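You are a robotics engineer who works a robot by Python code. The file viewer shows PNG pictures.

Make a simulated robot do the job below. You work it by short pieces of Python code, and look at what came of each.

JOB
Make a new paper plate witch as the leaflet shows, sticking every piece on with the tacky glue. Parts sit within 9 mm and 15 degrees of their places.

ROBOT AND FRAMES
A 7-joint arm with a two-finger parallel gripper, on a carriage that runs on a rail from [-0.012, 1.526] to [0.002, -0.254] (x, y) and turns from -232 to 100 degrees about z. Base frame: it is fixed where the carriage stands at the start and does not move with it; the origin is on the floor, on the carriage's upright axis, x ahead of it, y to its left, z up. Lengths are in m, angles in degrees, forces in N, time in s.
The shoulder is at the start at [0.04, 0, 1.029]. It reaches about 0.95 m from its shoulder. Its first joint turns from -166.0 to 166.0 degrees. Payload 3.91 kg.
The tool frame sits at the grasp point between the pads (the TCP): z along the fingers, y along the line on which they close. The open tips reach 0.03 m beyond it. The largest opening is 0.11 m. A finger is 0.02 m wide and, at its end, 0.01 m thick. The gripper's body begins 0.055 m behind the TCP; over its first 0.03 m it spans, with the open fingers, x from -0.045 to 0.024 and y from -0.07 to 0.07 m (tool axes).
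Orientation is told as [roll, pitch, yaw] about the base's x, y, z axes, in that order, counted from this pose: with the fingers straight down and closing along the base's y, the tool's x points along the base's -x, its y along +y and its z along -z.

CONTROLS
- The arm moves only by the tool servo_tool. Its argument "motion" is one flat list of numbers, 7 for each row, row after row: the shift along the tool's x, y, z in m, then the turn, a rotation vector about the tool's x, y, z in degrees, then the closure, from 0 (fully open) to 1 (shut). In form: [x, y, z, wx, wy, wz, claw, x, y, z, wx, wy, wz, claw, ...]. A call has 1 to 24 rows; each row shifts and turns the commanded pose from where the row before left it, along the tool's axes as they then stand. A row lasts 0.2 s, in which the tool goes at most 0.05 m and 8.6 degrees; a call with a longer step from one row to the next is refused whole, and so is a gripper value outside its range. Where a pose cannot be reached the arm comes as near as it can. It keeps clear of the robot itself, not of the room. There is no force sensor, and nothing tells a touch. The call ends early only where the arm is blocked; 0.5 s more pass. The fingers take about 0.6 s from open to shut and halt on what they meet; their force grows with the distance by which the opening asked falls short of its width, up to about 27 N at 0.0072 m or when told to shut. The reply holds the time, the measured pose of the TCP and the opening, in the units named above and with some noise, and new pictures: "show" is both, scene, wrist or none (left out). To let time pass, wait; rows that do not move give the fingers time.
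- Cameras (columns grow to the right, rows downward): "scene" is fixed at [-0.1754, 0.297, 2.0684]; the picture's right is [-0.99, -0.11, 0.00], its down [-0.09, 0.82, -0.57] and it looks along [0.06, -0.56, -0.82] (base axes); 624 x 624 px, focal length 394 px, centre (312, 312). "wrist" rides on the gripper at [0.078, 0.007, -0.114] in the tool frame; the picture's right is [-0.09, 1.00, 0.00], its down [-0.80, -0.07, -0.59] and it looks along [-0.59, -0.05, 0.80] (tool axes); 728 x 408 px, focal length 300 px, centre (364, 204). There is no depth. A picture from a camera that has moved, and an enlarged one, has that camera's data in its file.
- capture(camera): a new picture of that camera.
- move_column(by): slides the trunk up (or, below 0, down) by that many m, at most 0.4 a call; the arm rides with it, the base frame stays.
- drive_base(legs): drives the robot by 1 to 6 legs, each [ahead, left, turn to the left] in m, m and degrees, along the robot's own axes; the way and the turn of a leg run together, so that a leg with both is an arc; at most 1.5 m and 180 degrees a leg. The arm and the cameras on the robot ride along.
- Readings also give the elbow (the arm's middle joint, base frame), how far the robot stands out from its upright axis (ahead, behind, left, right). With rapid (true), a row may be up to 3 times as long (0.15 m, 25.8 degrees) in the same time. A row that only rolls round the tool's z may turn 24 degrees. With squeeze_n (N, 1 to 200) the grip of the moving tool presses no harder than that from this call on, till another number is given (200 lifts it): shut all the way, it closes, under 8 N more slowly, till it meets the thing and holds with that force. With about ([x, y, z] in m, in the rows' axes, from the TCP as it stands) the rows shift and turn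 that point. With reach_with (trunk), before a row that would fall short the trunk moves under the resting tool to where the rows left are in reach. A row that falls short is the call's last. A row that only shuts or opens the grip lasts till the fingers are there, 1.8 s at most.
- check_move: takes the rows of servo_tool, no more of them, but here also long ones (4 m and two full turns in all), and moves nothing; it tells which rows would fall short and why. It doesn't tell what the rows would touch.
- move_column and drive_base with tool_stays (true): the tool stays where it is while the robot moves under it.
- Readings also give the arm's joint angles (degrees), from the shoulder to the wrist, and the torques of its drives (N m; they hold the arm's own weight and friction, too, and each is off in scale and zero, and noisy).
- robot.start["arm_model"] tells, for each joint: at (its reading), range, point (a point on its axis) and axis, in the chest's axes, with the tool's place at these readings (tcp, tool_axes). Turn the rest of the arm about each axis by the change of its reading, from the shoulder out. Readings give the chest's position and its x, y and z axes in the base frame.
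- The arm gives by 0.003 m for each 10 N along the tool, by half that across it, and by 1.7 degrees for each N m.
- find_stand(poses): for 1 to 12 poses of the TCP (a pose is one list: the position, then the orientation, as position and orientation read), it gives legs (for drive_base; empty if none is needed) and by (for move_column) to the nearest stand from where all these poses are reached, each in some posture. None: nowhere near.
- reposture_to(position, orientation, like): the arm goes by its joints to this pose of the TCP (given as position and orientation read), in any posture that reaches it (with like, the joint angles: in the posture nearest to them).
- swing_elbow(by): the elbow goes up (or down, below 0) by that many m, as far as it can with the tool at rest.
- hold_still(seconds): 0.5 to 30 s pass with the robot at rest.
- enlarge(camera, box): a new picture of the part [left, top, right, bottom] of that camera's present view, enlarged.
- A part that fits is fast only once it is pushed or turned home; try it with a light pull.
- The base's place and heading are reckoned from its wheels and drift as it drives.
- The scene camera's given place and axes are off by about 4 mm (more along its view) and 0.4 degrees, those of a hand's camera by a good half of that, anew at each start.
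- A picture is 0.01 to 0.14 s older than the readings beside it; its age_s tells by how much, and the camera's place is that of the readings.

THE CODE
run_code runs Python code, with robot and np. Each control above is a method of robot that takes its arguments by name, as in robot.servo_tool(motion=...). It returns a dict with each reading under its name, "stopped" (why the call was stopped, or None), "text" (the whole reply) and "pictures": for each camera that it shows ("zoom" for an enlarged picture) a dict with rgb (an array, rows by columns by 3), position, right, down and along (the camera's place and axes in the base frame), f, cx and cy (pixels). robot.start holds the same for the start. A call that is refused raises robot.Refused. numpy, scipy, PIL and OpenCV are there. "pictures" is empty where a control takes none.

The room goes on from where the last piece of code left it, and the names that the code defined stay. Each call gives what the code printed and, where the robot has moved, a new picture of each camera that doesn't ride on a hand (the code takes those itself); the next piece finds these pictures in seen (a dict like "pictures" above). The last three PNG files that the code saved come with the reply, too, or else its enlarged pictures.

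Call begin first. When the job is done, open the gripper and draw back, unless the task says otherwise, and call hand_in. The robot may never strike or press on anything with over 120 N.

Request:
begin()

```text
The code runs in /workdir/runs/start0.
t: 0.0
position: [0.0288, -0.4255, 1.1127]
orientation: [0.0, 0.0, 0.0]
opening: 0.1101
joint angles: [62.6, 6.3, -31.3, 104.1, 3.5, 70.5, -94.9]
joint torques: [-0.16, -10.61, -0.48, -8.34, -0.03, 0.02, 0.1]
elbow: [0.0555, -0.0745, 1.4037]
trunk travel left (down, up): [-0.474, 0.116]
robot x, y, heading: [0.0006, 0.0032, 0.1]
stands out: [0.209, 0.209, 1.737, 0.495]
chest position: [0.0006, 0.0, 1.0285]
chest axes: [[1.0, 0.0, 0.0], [0.0, 1.0, 0.0], [0.0, 0.0, 1.0]]
at 0 s; pictures: scene
```

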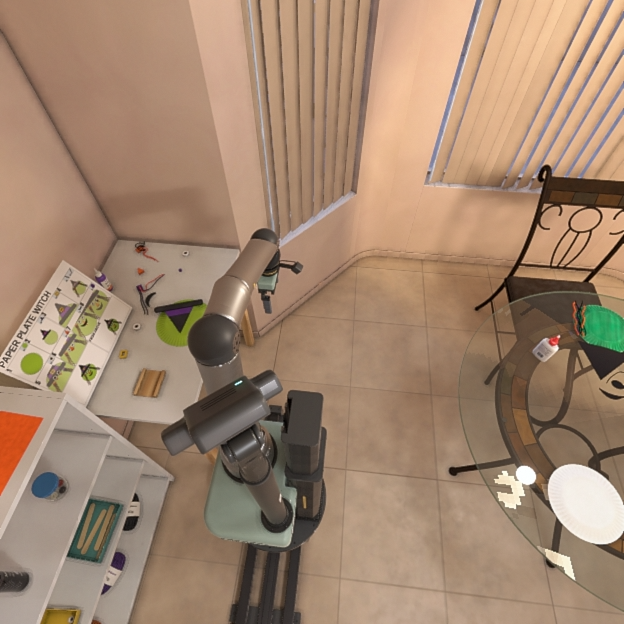

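```python
from PIL import Image
import json
print({k:v for k,v in robot.start.items() if k not in('pictures',)})
def save(p,name,scale=1):
    im=Image.fromarray(p['rgb'])
    if scale!=1: im=im.resize((int(im.width*scale),int(im.height*scale)),Image.LANCZOS)
    im.save(name)
z=robot.enlarge(camera='scene',box=[0,250,140,410]); save(z['pictures']['zoom'],'a.png')
print({k:v for k,v in z['pictures']['zoom'].items() if k!='rgb'}, z['pictures']['zoom']['rgb'].shape)
z=robot.enlarge(camera='scene',box=[80,225,260,425]); save(z['pictures']['zoom'],'b.png')
z=robot.capture(camera='wrist'); save(z['pictures']['wrist'],'c.png')
```

```text
{'stopped': None, 'text': 't: 0.0\nposition: [0.0288, -0.4255, 1.1127]\norientation: [0.0, 0.0, 0.0]\nopening: 0.1101\njoint angles: [62.6, 6.3, -31.3, 104.1, 3.5, 70.5, -94.9]\njoint torques: [-0.16, -10.61, -0.48, -8.34, -0.03, 0.02, 0.1]\nelbow: [0.0555, -0.0745, 1.4037]\ntrunk travel left (down, up): [-0.474, 0.116]\nrobot x, y, heading: [0.0006, 0.0032, 0.1]\nstands out: [0.209, 0.209, 1.737, 0.495]\nchest position: [0.0006, 0.0, 1.0285]\nchest axes: [[1.0, 0.0, 0.0], [0.0, 1.0, 0.0], [0.0, 0.0, 1.0]]', 't': 0.0, 'position': [0.0288, -0.4255, 1.1127], 'orientation': [0.0, 0.0, 0.0], 'opening': 0.1101, 'joint angles': [62.6, 6.3, -31.3, 104.1, 3.5, 70.5, -94.9], 'joint torques': [-0.16, -10.61, -0.48, -8.34, -0.03, 0.02, 0.1], 'elbow': [0.0555, -0.0745, 1.4037], 'trunk travel left (down, up)': [-0.474, 0.116], 'robot x, y, heading': [0.0006, 0.0032, 0.1], 'stands out': [0.209, 0.209, 1.737, 0.495], 'chest position': [0.0006, 0.0, 1.0285], 'chest axes': [[1.0, 0.0, 0.0], [0.0, 1.0, 0.0], [0.0, 0.0, 1.0]], 'arm_model': {'at': [62.62, 6.31, -31.33, 104.13, 3.47, 70.51, -94.95], 'range': [[-164.0, 164.0], [-84.0, 118.0], [-147.0, 147.0], [2.0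, 147.0], [-164.0, 164.0], [-115.0, 115.0], [-172.0, 172.0]], 'point': [[0.04, 0.0, -0.16], [0.04, 0.0, 0.0], [0.0458, -0.0111, 0.1133], [0.0565, -0.0746, 0.3742], [0.0483, -0.1955, 0.3713], [0.0284, -0.4254, 0.2896], [0.0284, -0.4254, 0.2196]], 'axis': [[0.0, 0.0, -1.0], [0.888, 0.4599, 0.0], [0.0505, -0.0975, 0.994], [0.9962, -0.066, -0.0571], [-0.0813, -0.9392, -0.3336], [0.9963, -0.0863, 0.0], [0.0, 0.0, -1.0]], 'slides': [False, False, False, False, False, False, False], 'tcp': [0.0284, -0.4254, 0.0846], 'tool_axes': [[-1.0, 0.0, 0.0], [0.0, 1.0, 0.0], [0.0, 0.0, -1.0]]}}
{'position': array([-0.1754,  0.297 ,  2.0684]), 'right': array([-0.9938, -0.1109,  0.    ]), 'down': array([-0.0913,  0.8179, -0.5681]), 'along': array([ 0.063 , -0.5646, -0.823 ]), 'f': 1535.8, 'cx': 1216.8, 'cy': 241.8, 'age_s': 0.033} (624, 624, 3)
at 0 s; pictures: a.png, b.png, c.png
```

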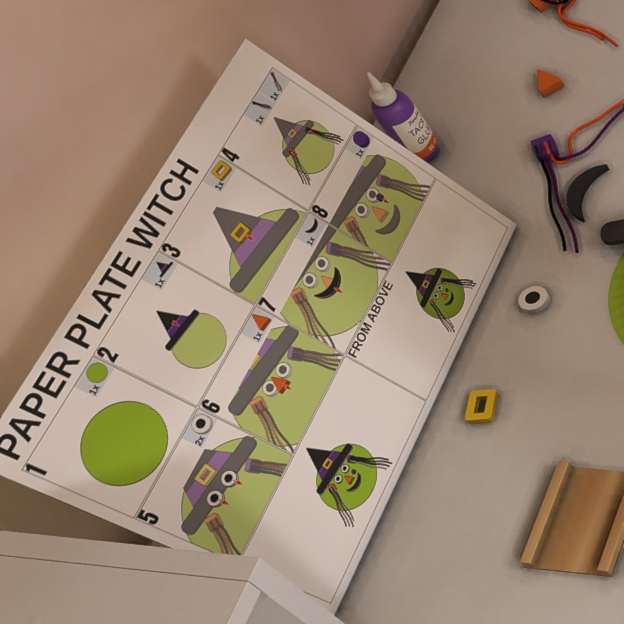

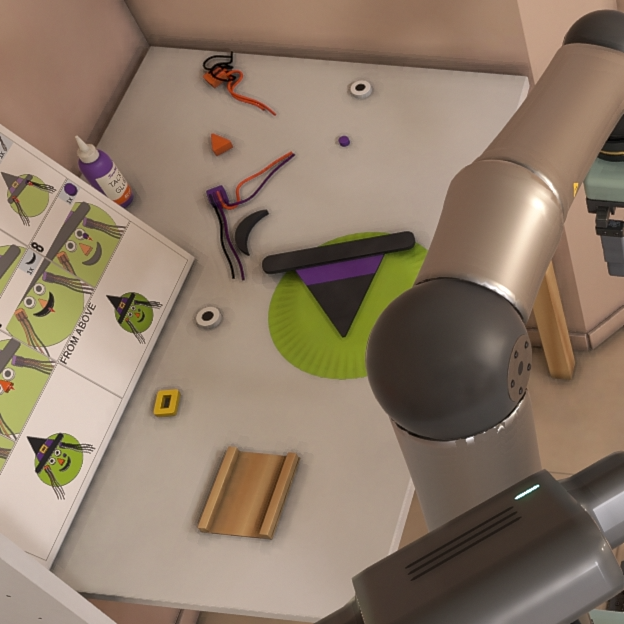

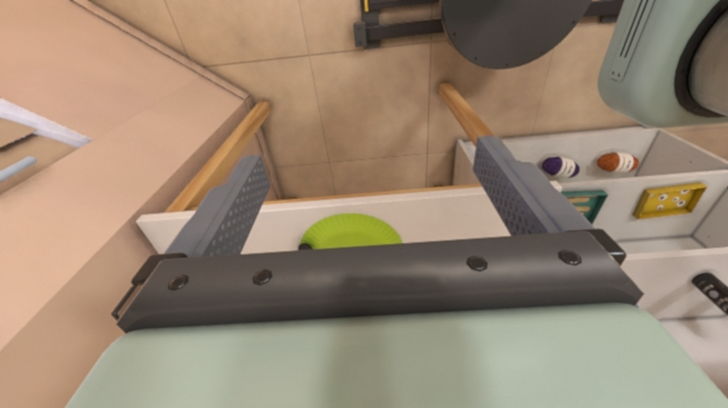

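```python
def zoom(box,cam='scene'):
    return robot.enlarge(camera=cam,box=box)['pictures']['zoom']
for n,b in zip('abc',[[0,315,70,385],[35,262,105,332],[55,310,125,380]]):
    p=zoom(b); im=Image.fromarray(p['rgb']).rotate(-58,Image.BICUBIC,expand=True); im=im.resize((int(im.width*1.3),int(im.height*1.3)),Image.LANCZOS); im.save(n+'.png')
```

```text
at 0 s; pictures: a.png, b.png, c.png
```

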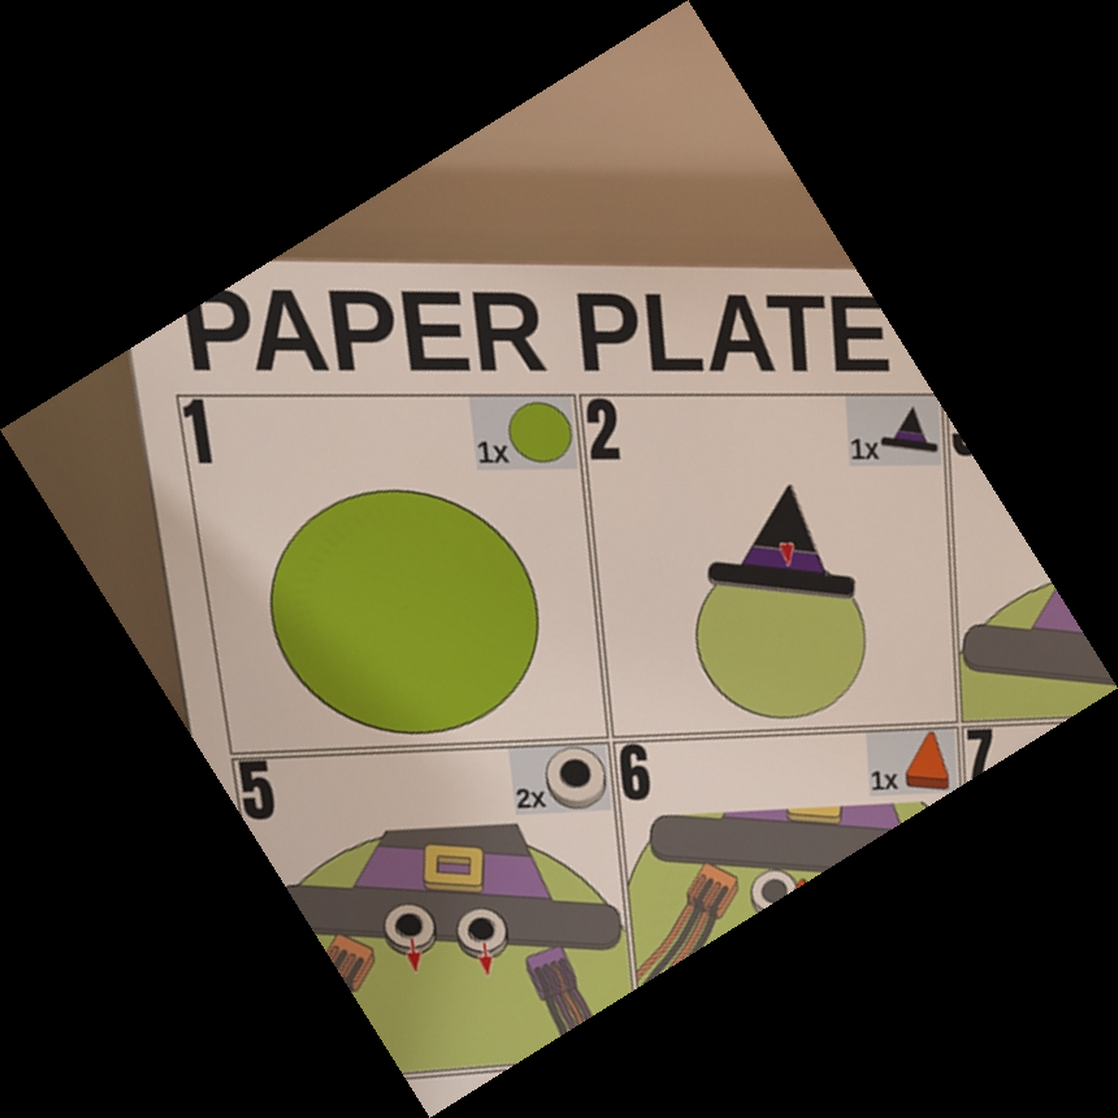

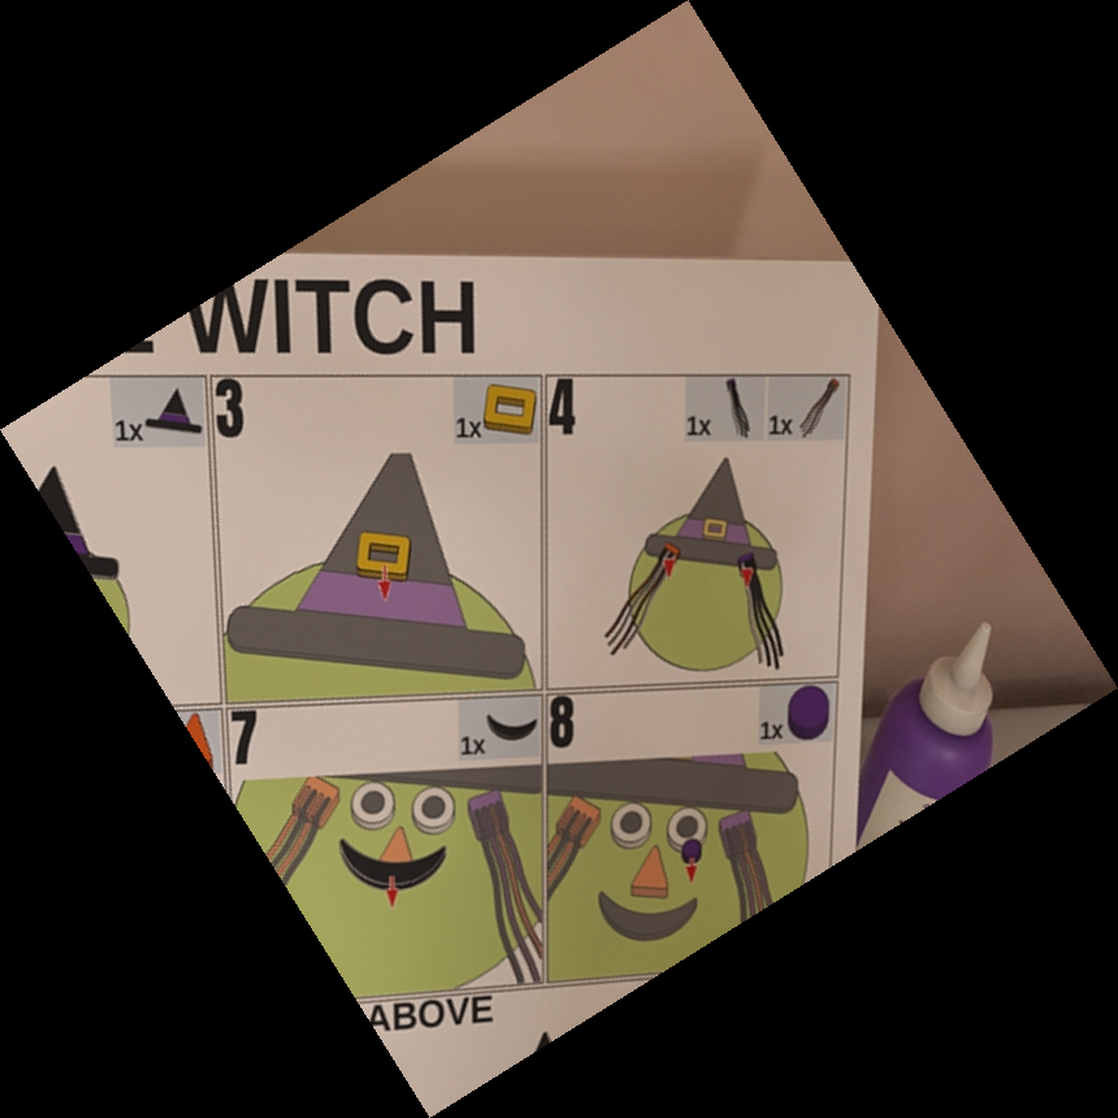

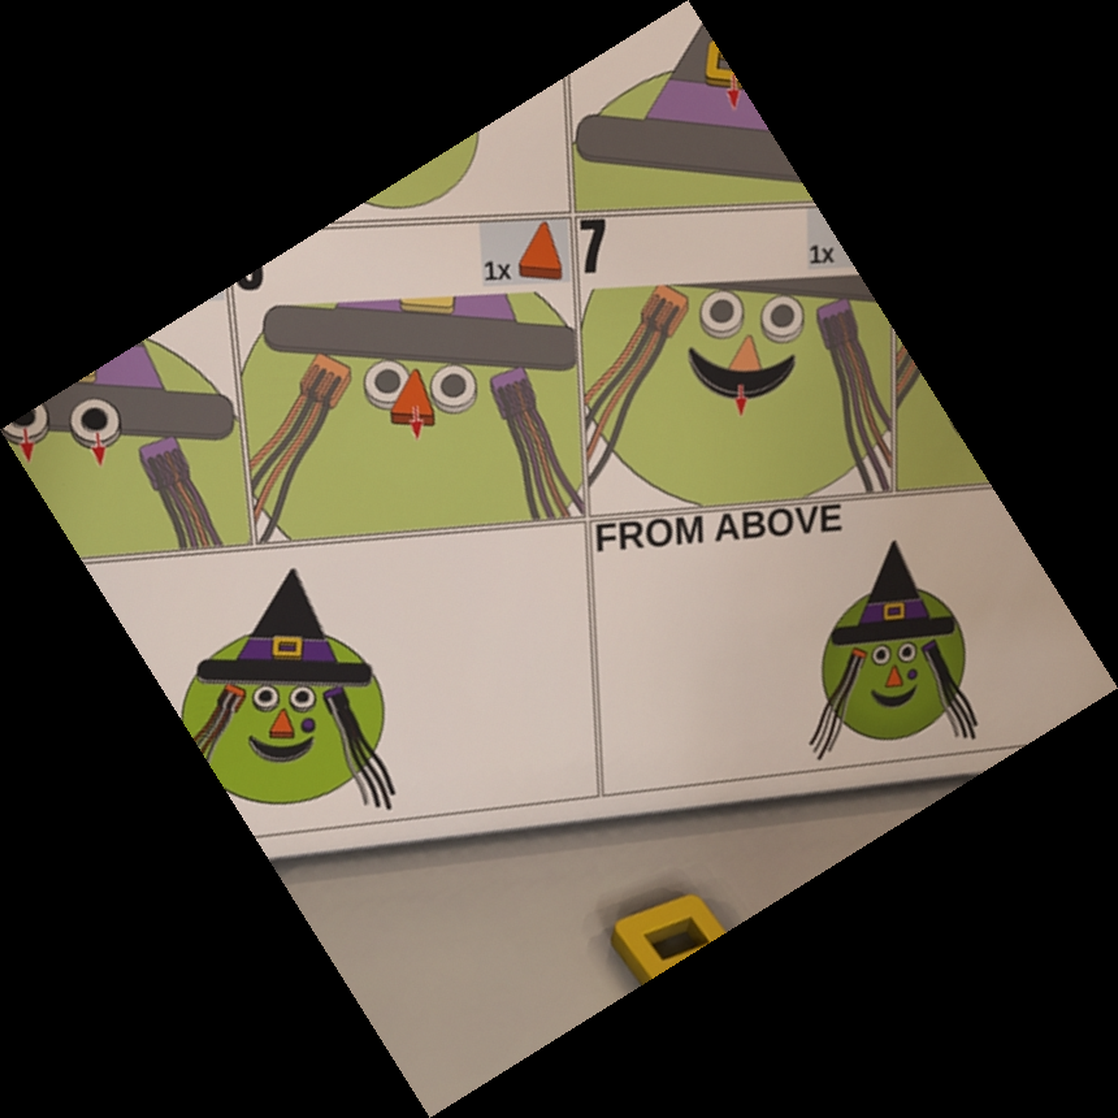

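```python
for n,b in zip('abc',[[90,230,195,335],[125,285,245,405],[0,390,200,624]]):
    p=zoom(b); save(p,n+'.png',1.5)
```

```text
at 0 s; pictures: a.png, b.png, c.png
```

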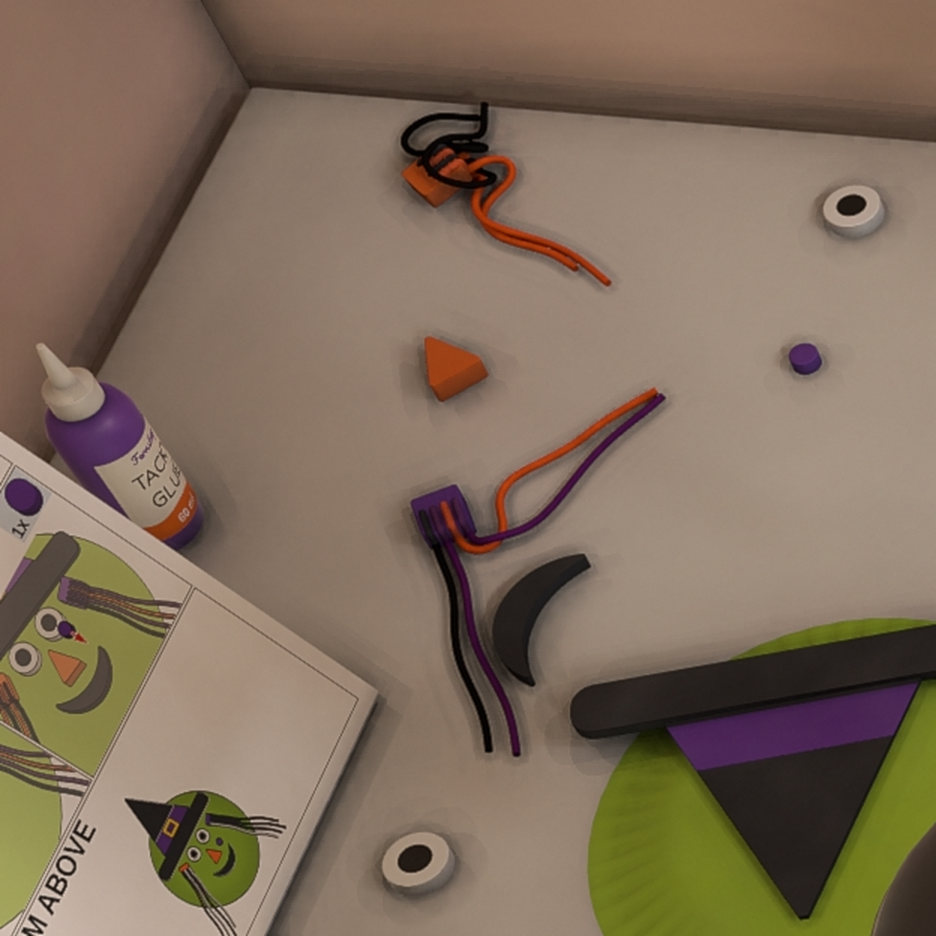

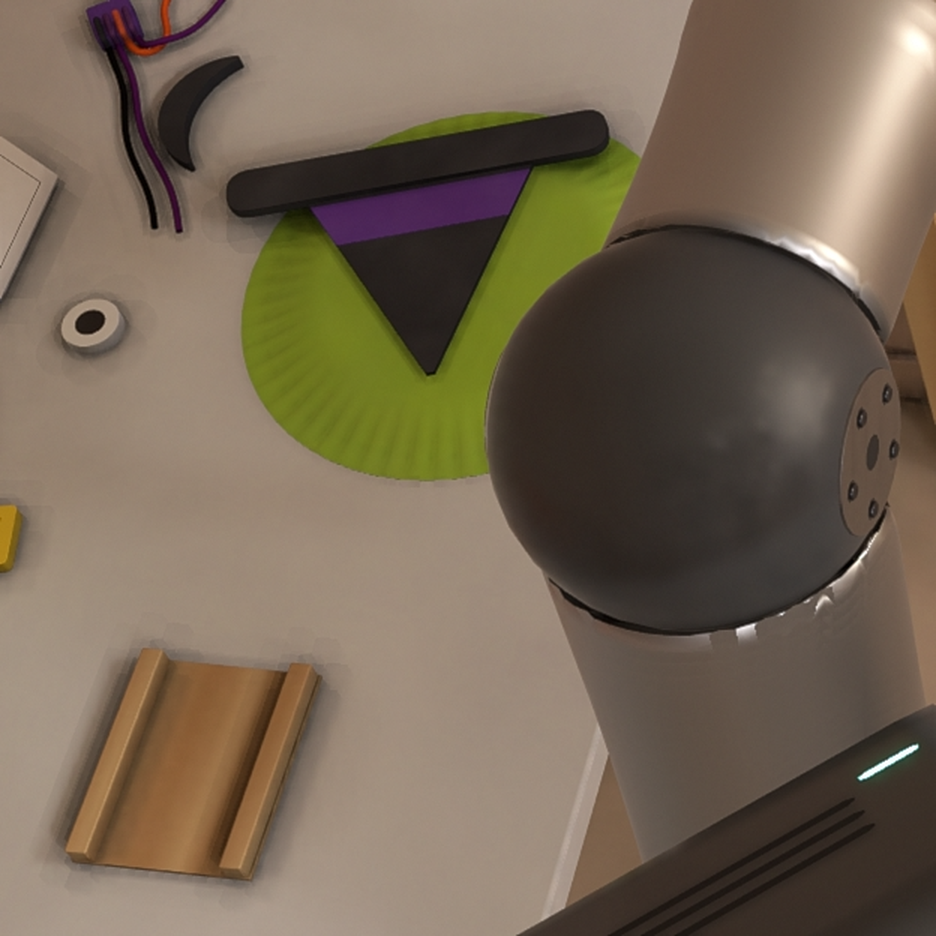

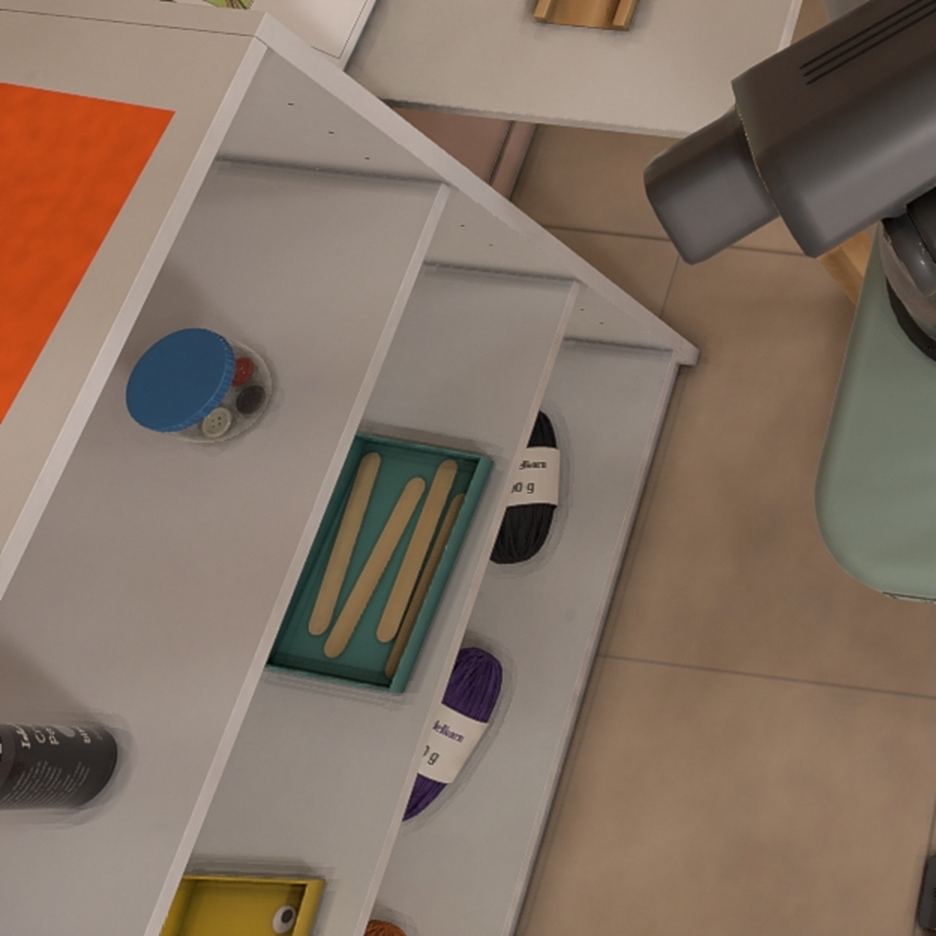

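```python
for n,b in zip('abc',[[470,280,624,434],[98,308,130,340],[72,356,106,390]]):
    p=zoom(b); save(p,n+'.png',1.5); print(p['f'],p['rgb'].shape)
```

```text
1595.6 (624, 624, 3)
6300.5 (624, 624, 3)
6300.5 (624, 624, 3)
at 0 s; pictures: a.png, b.png, c.png
```

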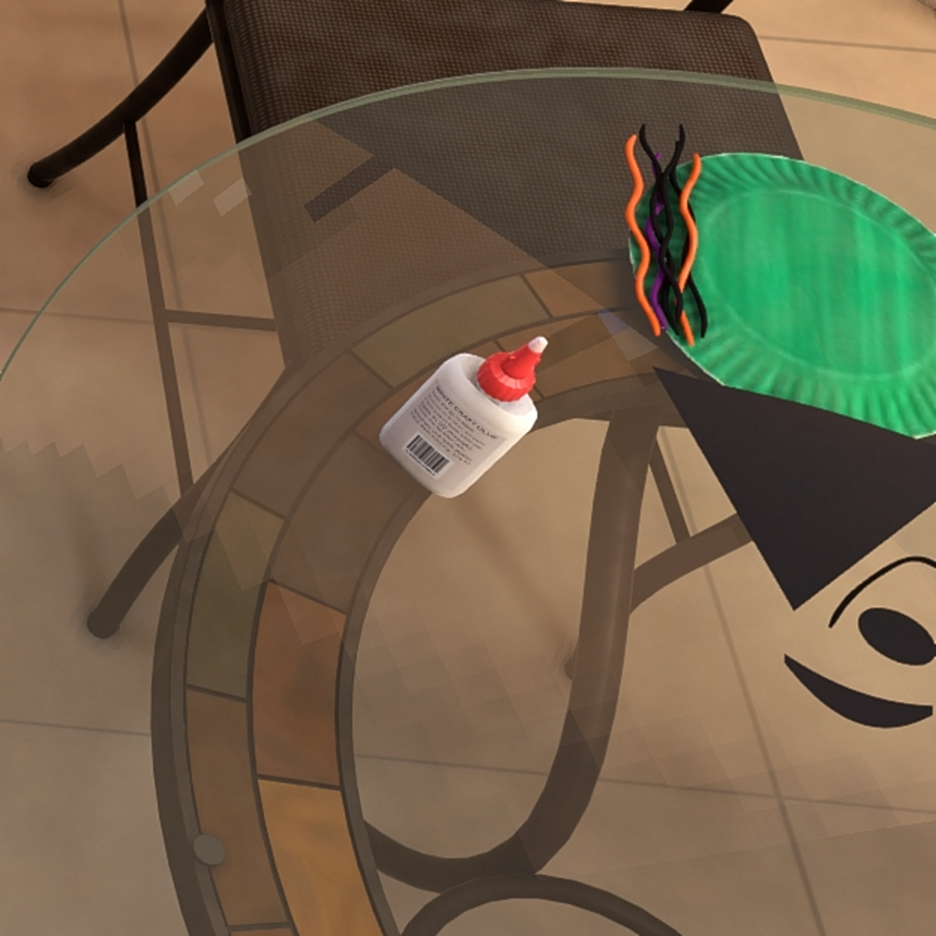

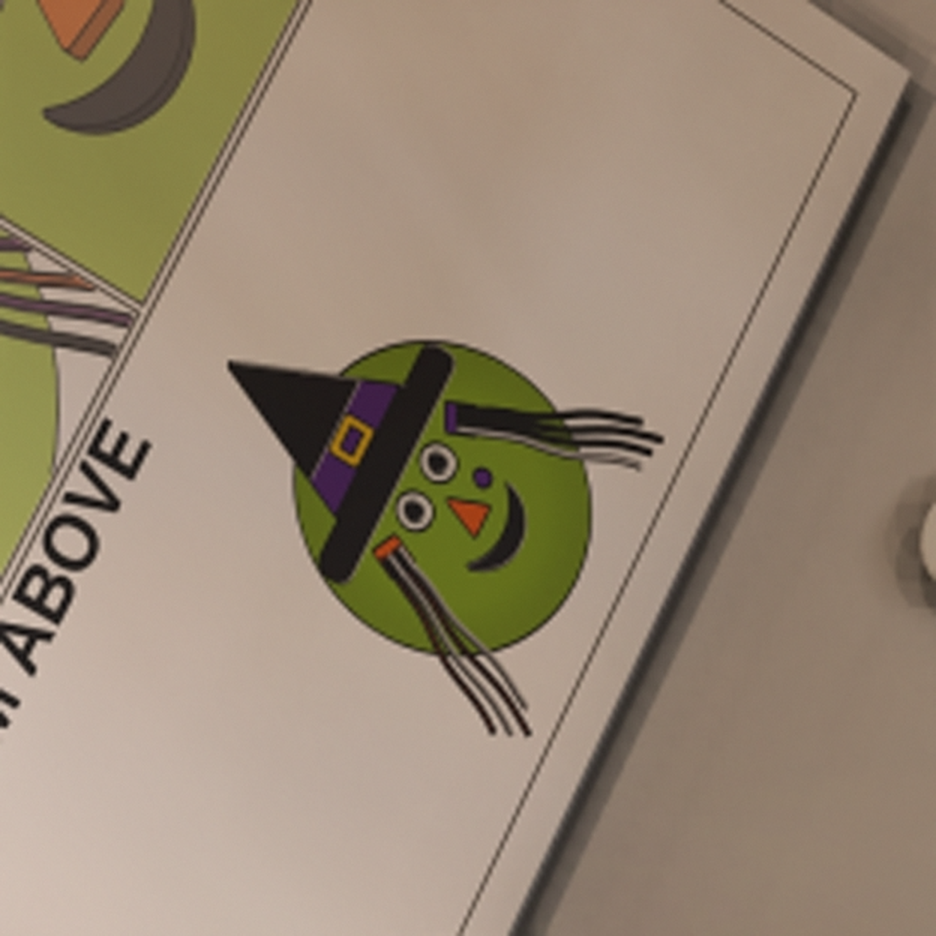

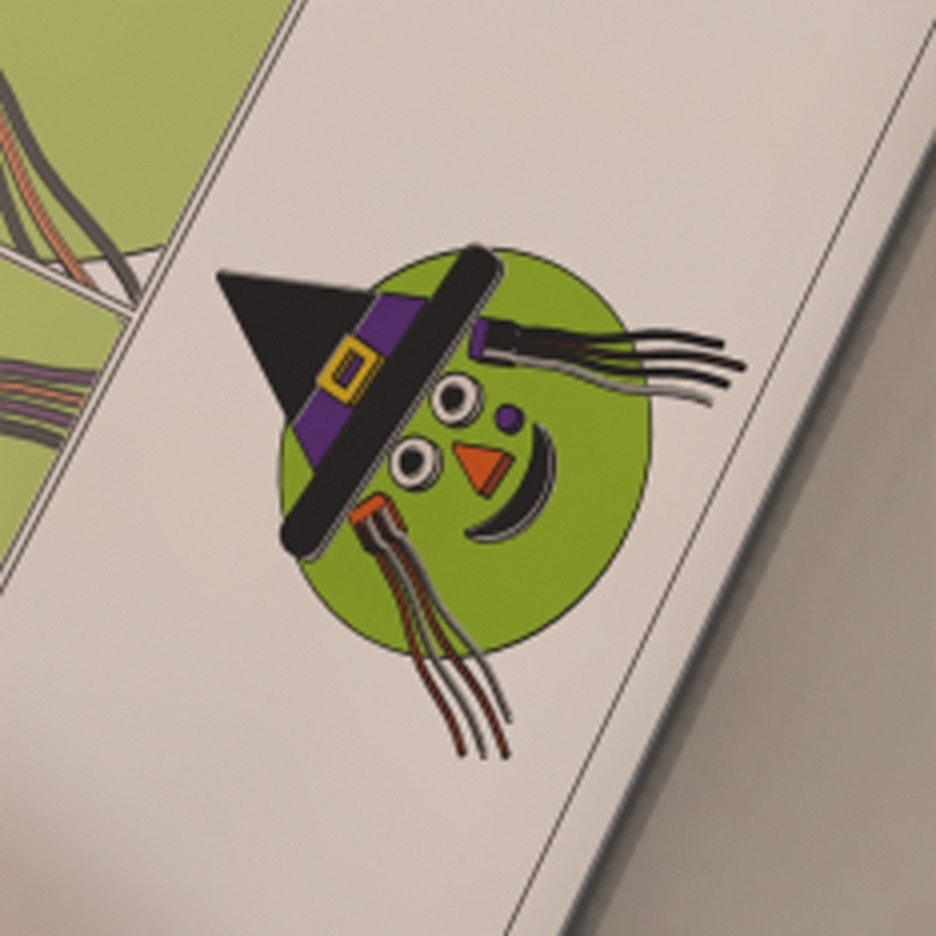

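```python
from scipy.spatial.transform import Rotation as Rot, Slerp
import cv2, time
R0=np.diag([-1.,1,-1])
def ori2R(o): return Rot.from_euler('xyz',o,degrees=True).as_matrix()@R0
def R2ori(R): return Rot.from_matrix(R@R0).as_euler('xyz',degrees=True)
def ray(p,u,v):
    d=np.array(p['along'])+np.array(p['right'])*(u-p['cx'])/p['f']+np.array(p['down'])*(v-p['cy'])/p['f']
    return np.array(p['position']),d/np.linalg.norm(d)
def hit(p,u,v,z):
    o,d=ray(p,u,v); return o+d*(z-o[2])/d[2]
def proj(p,X):
    q=np.array(X)-np.array(p['position']); z=q@np.array(p['along'])
    return np.stack([p['cx']+p['f']*(q@np.array(p['right']))/z,p['cy']+p['f']*(q@np.array(p['down']))/z],-1)
def tri(rs):
    A=np.zeros((3,3));b=np.zeros(3)
    for o,d in rs:
        M=np.eye(3)-np.outer(d,d);A+=M;b+=M@o
    X=np.linalg.solve(A,b)
    return X,[float(np.linalg.norm(np.cross(X-o,d))) for o,d in rs]
S0=robot.capture(camera='scene')['pictures']['scene']
W0=robot.capture(camera='wrist')['pictures']['wrist']
print({k:v for k,v in W0.items() if k!='rgb'})
print(tri([ray(S0,239.5,248),ray(W0,138,217)]))
for z in (0.7,0.75):
  print(z)
  for n,(u,v) in dict(c1=(239.5,248),c2=(118,240),c3=(97,415),c4=(185,425),plate=(182,323),glue=(108,288),cradle=(150,383),leafA=(131,307),leafB=(85,406)).items():
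    print(n,hit(S0,u,v,z).round(3))
```

```text
{'position': array([-0.049 , -0.4182,  1.2268]), 'right': array([ 8.91e-02,  9.96e-01, -1.00e-04]), 'down': array([ 0.801 , -0.0716,  0.5944]), 'along': array([ 0.592 , -0.053 , -0.8042]), 'f': 299.9, 'cx': 364.0, 'cy': 204.0, 'age_s': 0.037}
(array([ 0.29567298, -0.91995762,  0.74871784]), [0.004512585864365456, 0.004512585864365469])
0.7
c1 [ 0.313 -0.971  0.7  ]
c2 [ 0.908 -0.958  0.7  ]
c3 [ 0.644 -0.112  0.7  ]
c4 [ 0.32  -0.111  0.7  ]
plate [ 0.458 -0.527  0.7  ]
glue [ 0.837 -0.67   0.7  ]
cradle [ 0.498 -0.252  0.7  ]
leafA [ 0.698 -0.582  0.7  ]
leafB [ 0.701 -0.139  0.7  ]
0.75
c1 [ 0.295 -0.925  0.75 ]
c2 [ 0.868 -0.912  0.75 ]
c3 [ 0.614 -0.097  0.75 ]
c4 [ 0.302 -0.096  0.75 ]
plate [ 0.435 -0.497  0.75 ]
glue [ 0.8   -0.634  0.75 ]
cradle [ 0.473 -0.232  0.75 ]
leafA [ 0.666 -0.55   0.75 ]
leafB [ 0.669 -0.123  0.75 ]
at 0 s; pictures: none, as the robot has not moved
```

```python
def zp(box,u,v,s=936): return (box[0]+u/s*(box[2]-box[0]), box[1]+v/s*(box[3]-box[1]))
B=[90,230,195,335]
P={}
for n,(u,v) in dict(hairO=(435,178),nose=(450,365),hairP=(440,512),mouth=(515,610),eye1=(852,207),wart=(805,355),eye2=(415,860),glue=(175,520),brimL=(575,708),tip=(804,917)).items():
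    P[n]=hit(S0,*zp(B,u,v),0.757); print(n,P[n].round(3))
P['buckle']=hit(S0,124,354,0.757);print(P['buckle'])
for n in P:
    r=robot.find_stand(poses=[[*P[n][:2],0.785,0,0,0]]); print(n,r['text'])
print(tri([ray(S0,65,394),ray(W0,658,128)]))
```

```text
hairO [ 0.744 -0.856  0.757]
nose [ 0.692 -0.736  0.757]
hairP [ 0.664 -0.647  0.757]
mouth [ 0.609 -0.595  0.757]
eye1 [ 0.527 -0.86   0.757]
wart [ 0.522 -0.761  0.757]
eye2 [ 0.605 -0.457  0.757]
glue [ 0.787 -0.629  0.757]
brimL [ 0.563 -0.544  0.757]
tip [ 0.425 -0.447  0.757]
[ 0.6078017  -0.33291986  0.757     ]
hairO legs: None
by: None
nose legs: None
by: None
hairP legs: None
by: None
mouth legs: [[0.0019, -0.2581, 0.0]]
by: 0.0
eye1 legs: None
by: None
wart legs: [[0.0019, -0.2581, 0.0]]
by: 0.0
eye2 legs: [[0.0019, -0.2581, 0.0]]
by: 0.0
glue legs: None
by: None
brimL legs: [[0.0019, -0.2581, 0.0]]
by: 0.0
tip legs: []
by: 0.0
buckle legs: [[0.0012, -0.1528, 0.0]]
by: 0.0
(array([ 0.30451251, -0.05567383,  1.0097081 ]), [0.22285511662095436, 0.22285511662095434])
at 0 s; pictures: scene
```

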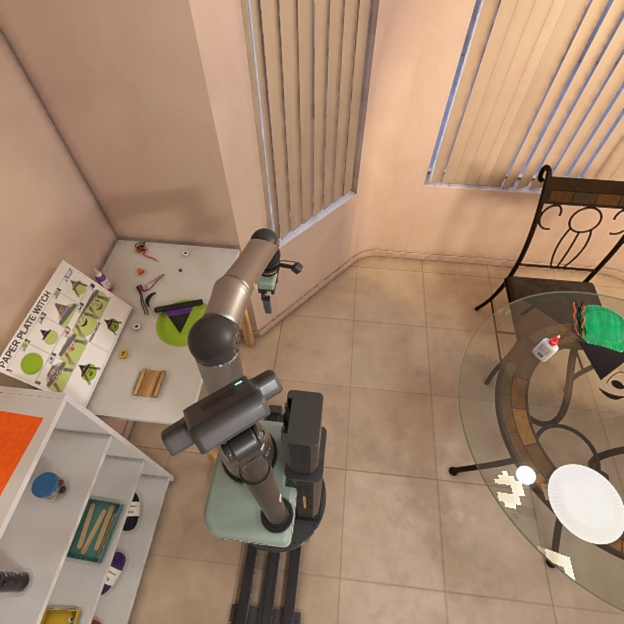

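```python
AM=robot.start['arm_model']
Q0=np.array(AM['at']);RNG=np.array(AM['range']);PT=np.array(AM['point']);AX=np.array(AM['axis']);AX=AX/np.linalg.norm(AX,axis=1)[:,None]
def rod(a,t):
    K=np.array([[0,-a[2],a[1]],[a[2],0,-a[0]],[-a[1],a[0],0]]);return np.eye(3)+np.sin(t)*K+(1-np.cos(t))*K@K
def fk(q,full=False):
    R=np.eye(3);t=np.zeros(3);pts=[];axs=[]
    for i in range(7):
        pts.append(R@PT[i]+t);axs.append(R@AX[i])
        Ri=rod(AX[i],np.radians(q[i]-Q0[i]))
        t=t+R@(PT[i]-Ri@PT[i]);R=R@Ri
    p=R@np.array(AM['tcp'])+t;Rt=R@np.array(AM['tool_axes']).T
    return (p,Rt,np.array(pts),np.array(axs)) if full else (p,Rt)
p,R,pts,axs=fk(np.zeros(7),True);print(p.round(4),R.round(3),pts.round(4),axs.round(3),sep='\n')
for q4 in (2,5,10,15,20,30,40):
    p,R,pts,axs=fk([0,0,0,q4,0,0,0],True);print(q4,np.linalg.norm(pts[5]-pts[1]))
save(zoom([150,340,340,560]),'a.png',1.3)
```

```text
[ 0.04  -0.     0.945]
[[ 1. -0. -0.]
 [ 0.  1.  0.]
 [ 0. -0.  1.]]
[[ 0.04    0.     -0.16  ]
 [ 0.04    0.      0.    ]
 [ 0.04    0.      0.114 ]
 [ 0.0778  0.      0.38  ]
 [ 0.04   -0.      0.4952]
 [ 0.04   -0.      0.74  ]
 [ 0.04   -0.      0.81  ]]
[[ 0.  0. -1.]
 [ 0.  1.  0.]
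 [-0.  0.  1.]
 [-0.  1. -0.]
 [-0.  0.  1.]
 [-0.  1. -0.]
 [-0.  0.  1.]]
2 0.7412290544313055
5 0.7426146640943256
10 0.7437935205231626
15 0.7435575453750114
20 0.7419071888162282
30 0.7343786174318475
40 0.7212652320932492
at 0 s; pictures: a.png
```

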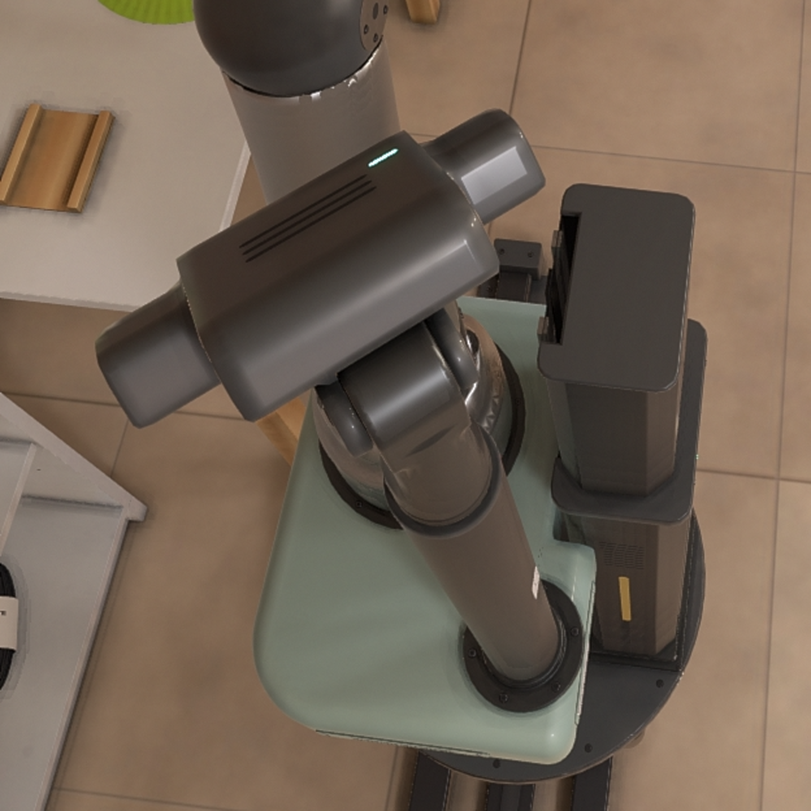

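```python
for z in (0.8,0.85): print([hit(S0,*zp([150,340,340,560],u,v,811),z).round(3) for u,v in [(255,650),(310,730),(570,760),(545,300)]])
for z in (1.3,1.45): print([hit(S0,*zp([150,340,340,560],u,v,811),z).round(3) for u,v in [(120,385),(520,150)]])
r=robot.drive_base(legs=[[0.0019,-0.258,0]]);print(r['text'])
```

```text
[array([0.135, 0.171, 0.8  ]), array([0.085, 0.22 , 0.8  ]), array([-0.087,  0.22 ,  0.8  ]), array([-0.015, -0.127,  0.8  ])]
[array([0.123, 0.176, 0.85 ]), array([0.075, 0.223, 0.85 ]), array([-0.091,  0.223,  0.85 ]), array([-0.021, -0.11 ,  0.85 ])]
[array([0.105, 0.106, 1.3  ]), array([-0.052, -0.045,  1.3  ])]
[array([0.05 , 0.143, 1.45 ]), array([-0.076,  0.022,  1.45 ])]
t: 2.1
position: [0.0297, -0.6824, 1.1138]
orientation: [0.0, 0.0, 0.0]
opening: 0.1101
joint angles: [62.6, 6.3, -31.3, 104.1, 3.5, 70.5, -94.9]
joint torques: [-0.36, -10.97, -0.52, -8.13, -0.06, -0.02, 0.12]
elbow: [0.0607, -0.3321, 1.4072]
trunk travel left (down, up): [-0.474, 0.116]
robot x, y, heading: [0.0021, -0.2558, 0.1]
stands out: [0.209, 0.209, 1.995, 0.495]
chest position: [0.0027, -0.2571, 1.0298]
chest axes: [[1.0, 0.0, 0.0], [0.0, 1.0, -0.0002], [0.0, 0.0002, 1.0]]
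at 2 s; pictures: scene
```

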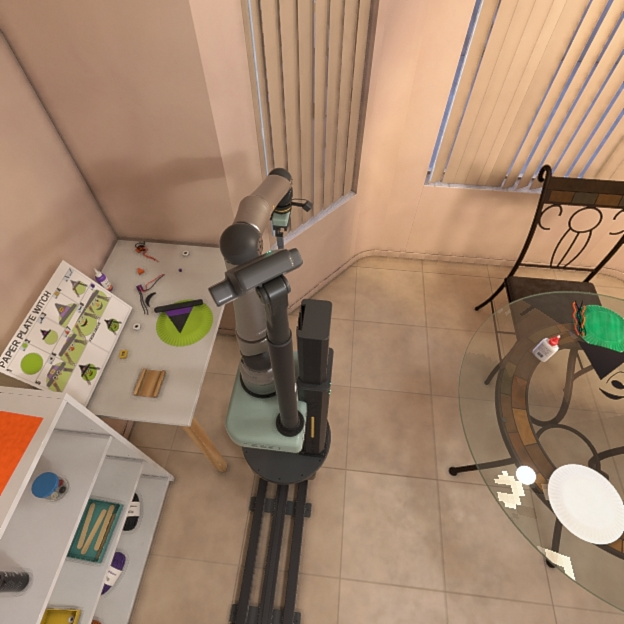

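```python
ST={}
def upd(r):
    ST['p']=np.array(r['position']);ST['R']=ori2R(r['orientation']);ST['q']=np.array(r['joint angles']);ST['open']=r['opening'];ST['t']=r['t'];ST['tau']=np.array(r['joint torques'])
    ST['chest']=np.array(r['chest position']);ST['cax']=np.array(r['chest axes']).T;ST['r']=r
    return r
def sync(): ST['cp']=ST['p'].copy();ST['cR']=ST['R'].copy()
upd(r);sync();ST['claw']=0.0
def st(): print('t',ST['t'],'p',ST['p'].round(4),'ori',R2ori(ST['R']).round(1),'open',ST['open'],'q',ST['q'],'err',((ST['p']-ST['cp'])*1000).round(1),round(np.degrees(Rot.from_matrix(ST['R']@ST['cR'].T).magnitude()),2))
def mkrows(poses,p0,Ra,claw):
    rows=[]
    for p,R in poses:
        rows.append([*(Ra.T@(p-p0)),*np.degrees(Rot.from_matrix(Ra.T@R).as_rotvec()),claw]);p0,Ra=p,R
    return rows
def interp(p0,Ra,p,R,step=0.03,rstep=7,pivot=None):
    rv=Rot.from_matrix(Ra.T@R).as_rotvec();c=np.zeros(3) if pivot is None else np.array(pivot)
    a=p0+Ra@c;b=p+R@c
    n=max(1,int(np.ceil(max(np.linalg.norm(p-p0)/step,np.linalg.norm(b-a)/step,np.degrees(np.linalg.norm(rv))/rstep))))
    out=[]
    for i in range(1,n+1):
        Ri=Ra@Rot.from_rotvec(rv*i/n).as_matrix();out.append((a+(b-a)*i/n-Ri@c,Ri))
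    return out
def runposes(poses,claw=None,**kw):
    if claw is not None: ST['claw']=claw
    for k in range(0,len(poses),24):
        ch=poses[k:k+24]
        rows=mkrows(ch,ST['cp'],ST['cR'],ST['claw'])
        r=upd(robot.servo_tool(motion=[float(x) for row in rows for x in row],**kw))
        ST['cp'],ST['cR']=ch[-1][0].copy(),ch[-1][1].copy()
        if r['stopped'] or np.linalg.norm(ST['p']-ST['cp'])>0.008:
            print('STOP',r['stopped'],r['text']);sync();raise RuntimeError('stopped')
    return r
def goto(p=None,R=None,step=0.03,rstep=7,claw=None,pivot=None,**kw):
    p=ST['cp'] if p is None else np.array(p,float);R=ST['cR'] if R is None else R
    return runposes(interp(ST['cp'],ST['cR'],p,R,step,rstep,pivot),claw,**kw)
def chk(p,R):
    rows=mkrows([(np.array(p,float),R)],ST['cp'],ST['cR'],ST['claw'])
    return robot.check_move(motion=[float(x) for row in rows for x in row])['text']
def grip(c,**kw):
    ST['claw']=c
    return upd(robot.servo_tool(motion=[0,0,0,0,0,0,float(c)],**kw))
def wrist(): return robot.capture(camera='wrist')['pictures']['wrist']
def scene(): return robot.capture(camera='scene')['pictures']['scene']
def RY(yaw,tilt=0,az=None):
    # fingers down, yawed; then leaned so the fingers point towards azimuth az
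    R=ori2R([0,0,yaw]);az=yaw if az is None else az
    a=np.radians(az);return rod(np.array([np.sin(a),-np.cos(a),0]),np.radians(tilt))@R
print(RY(0,30)[:,2])
print(chk([0.45,-0.58,1.02],RY(-30)))
goto([0.25,-0.62,1.11],RY(-15));goto([0.45,-0.58,1.02],RY(-30));st()
W1=wrist();save(W1,'a.png',1.5)
```

```text
[ 0.5        0.        -0.8660254]
every row is in reach
t 6.2 p [ 0.4507 -0.5813  1.0204] ori [ -0.1   0.1 -30. ] open 0.1101 q [ 28.9  23.9 -12.2  94.8   5.4  62.  -12.6] err [ 0.7 -1.3  0.4] 0.14
at 6 s; pictures: scene, a.png
```

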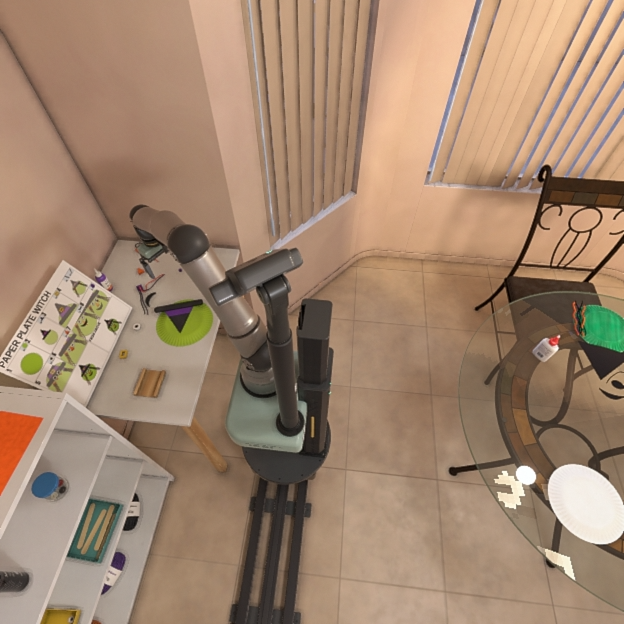

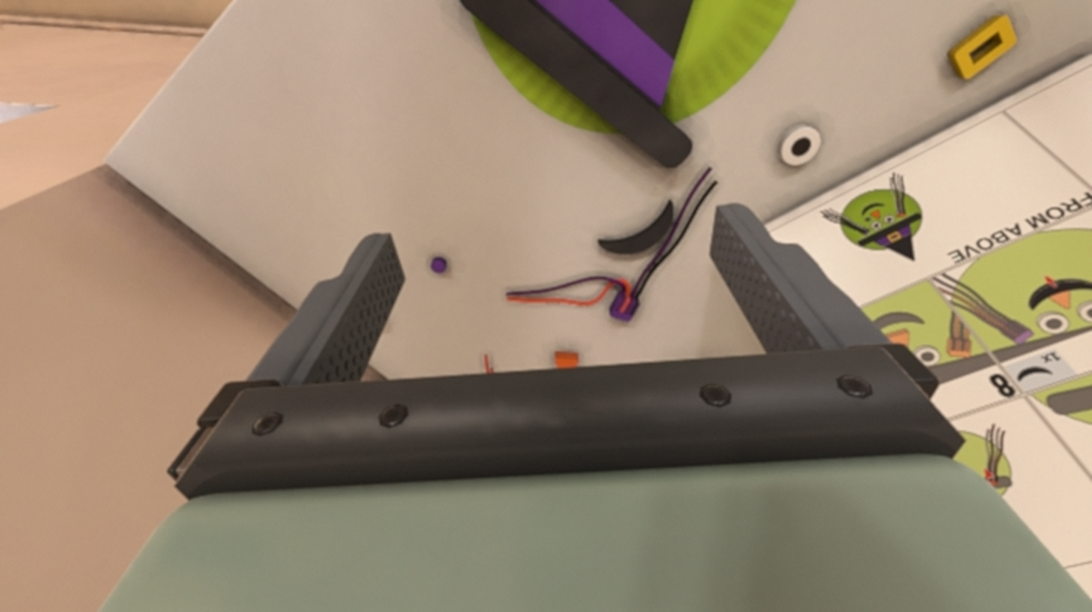

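```python
VIEWS=[]
def view(name=None,scale=1.5):
    r=upd(robot.hold_still(seconds=0.5))
    w=wrist();w=dict(w);w['tp']=ST['p'].copy();w['tR']=ST['R'].copy();w['cp']=ST['cp'].copy();w['cR']=ST['cR'].copy();w['q']=ST['q'].copy();VIEWS.append(w)
    if name: save(w,name+'.png',scale)
    return w
view()
goto([0.52,-0.45,0.98],RY(0,25));st();view('a')
goto([0.56,-0.62,0.98],RY(-20,30));st();view('b')
goto([0.55,-0.72,0.95],RY(-40,25));st();view('c')
```

```text
t 8.4 p [ 0.5212 -0.4516  0.9805] ori [ -0.2 -24.9  -0. ] open 0.1101 q [ 30.7  16.9   5.2 115.7  21.   26.3 -43.3] err [ 1.2 -1.6  0.5] 0.22
t 10.6 p [ 0.5577 -0.6198  0.9806] ori [  0.  -30.  -20.2] open 0.1101 q [ 36.   29.5  -2.5  96.9  22.7  26.6 -35.6] err [-2.3  0.2  0.6] 0.2
t 12.9 p [ 0.5505 -0.7191  0.9495] ori [  0.  -25.2 -40. ] open 0.1101 q [ 32.5  41.1 -15.6  81.9  20.   34.1 -16.3] err [ 0.5  0.9 -0.5] 0.2
at 13 s; pictures: scene, a.png, b.png, c.png
```

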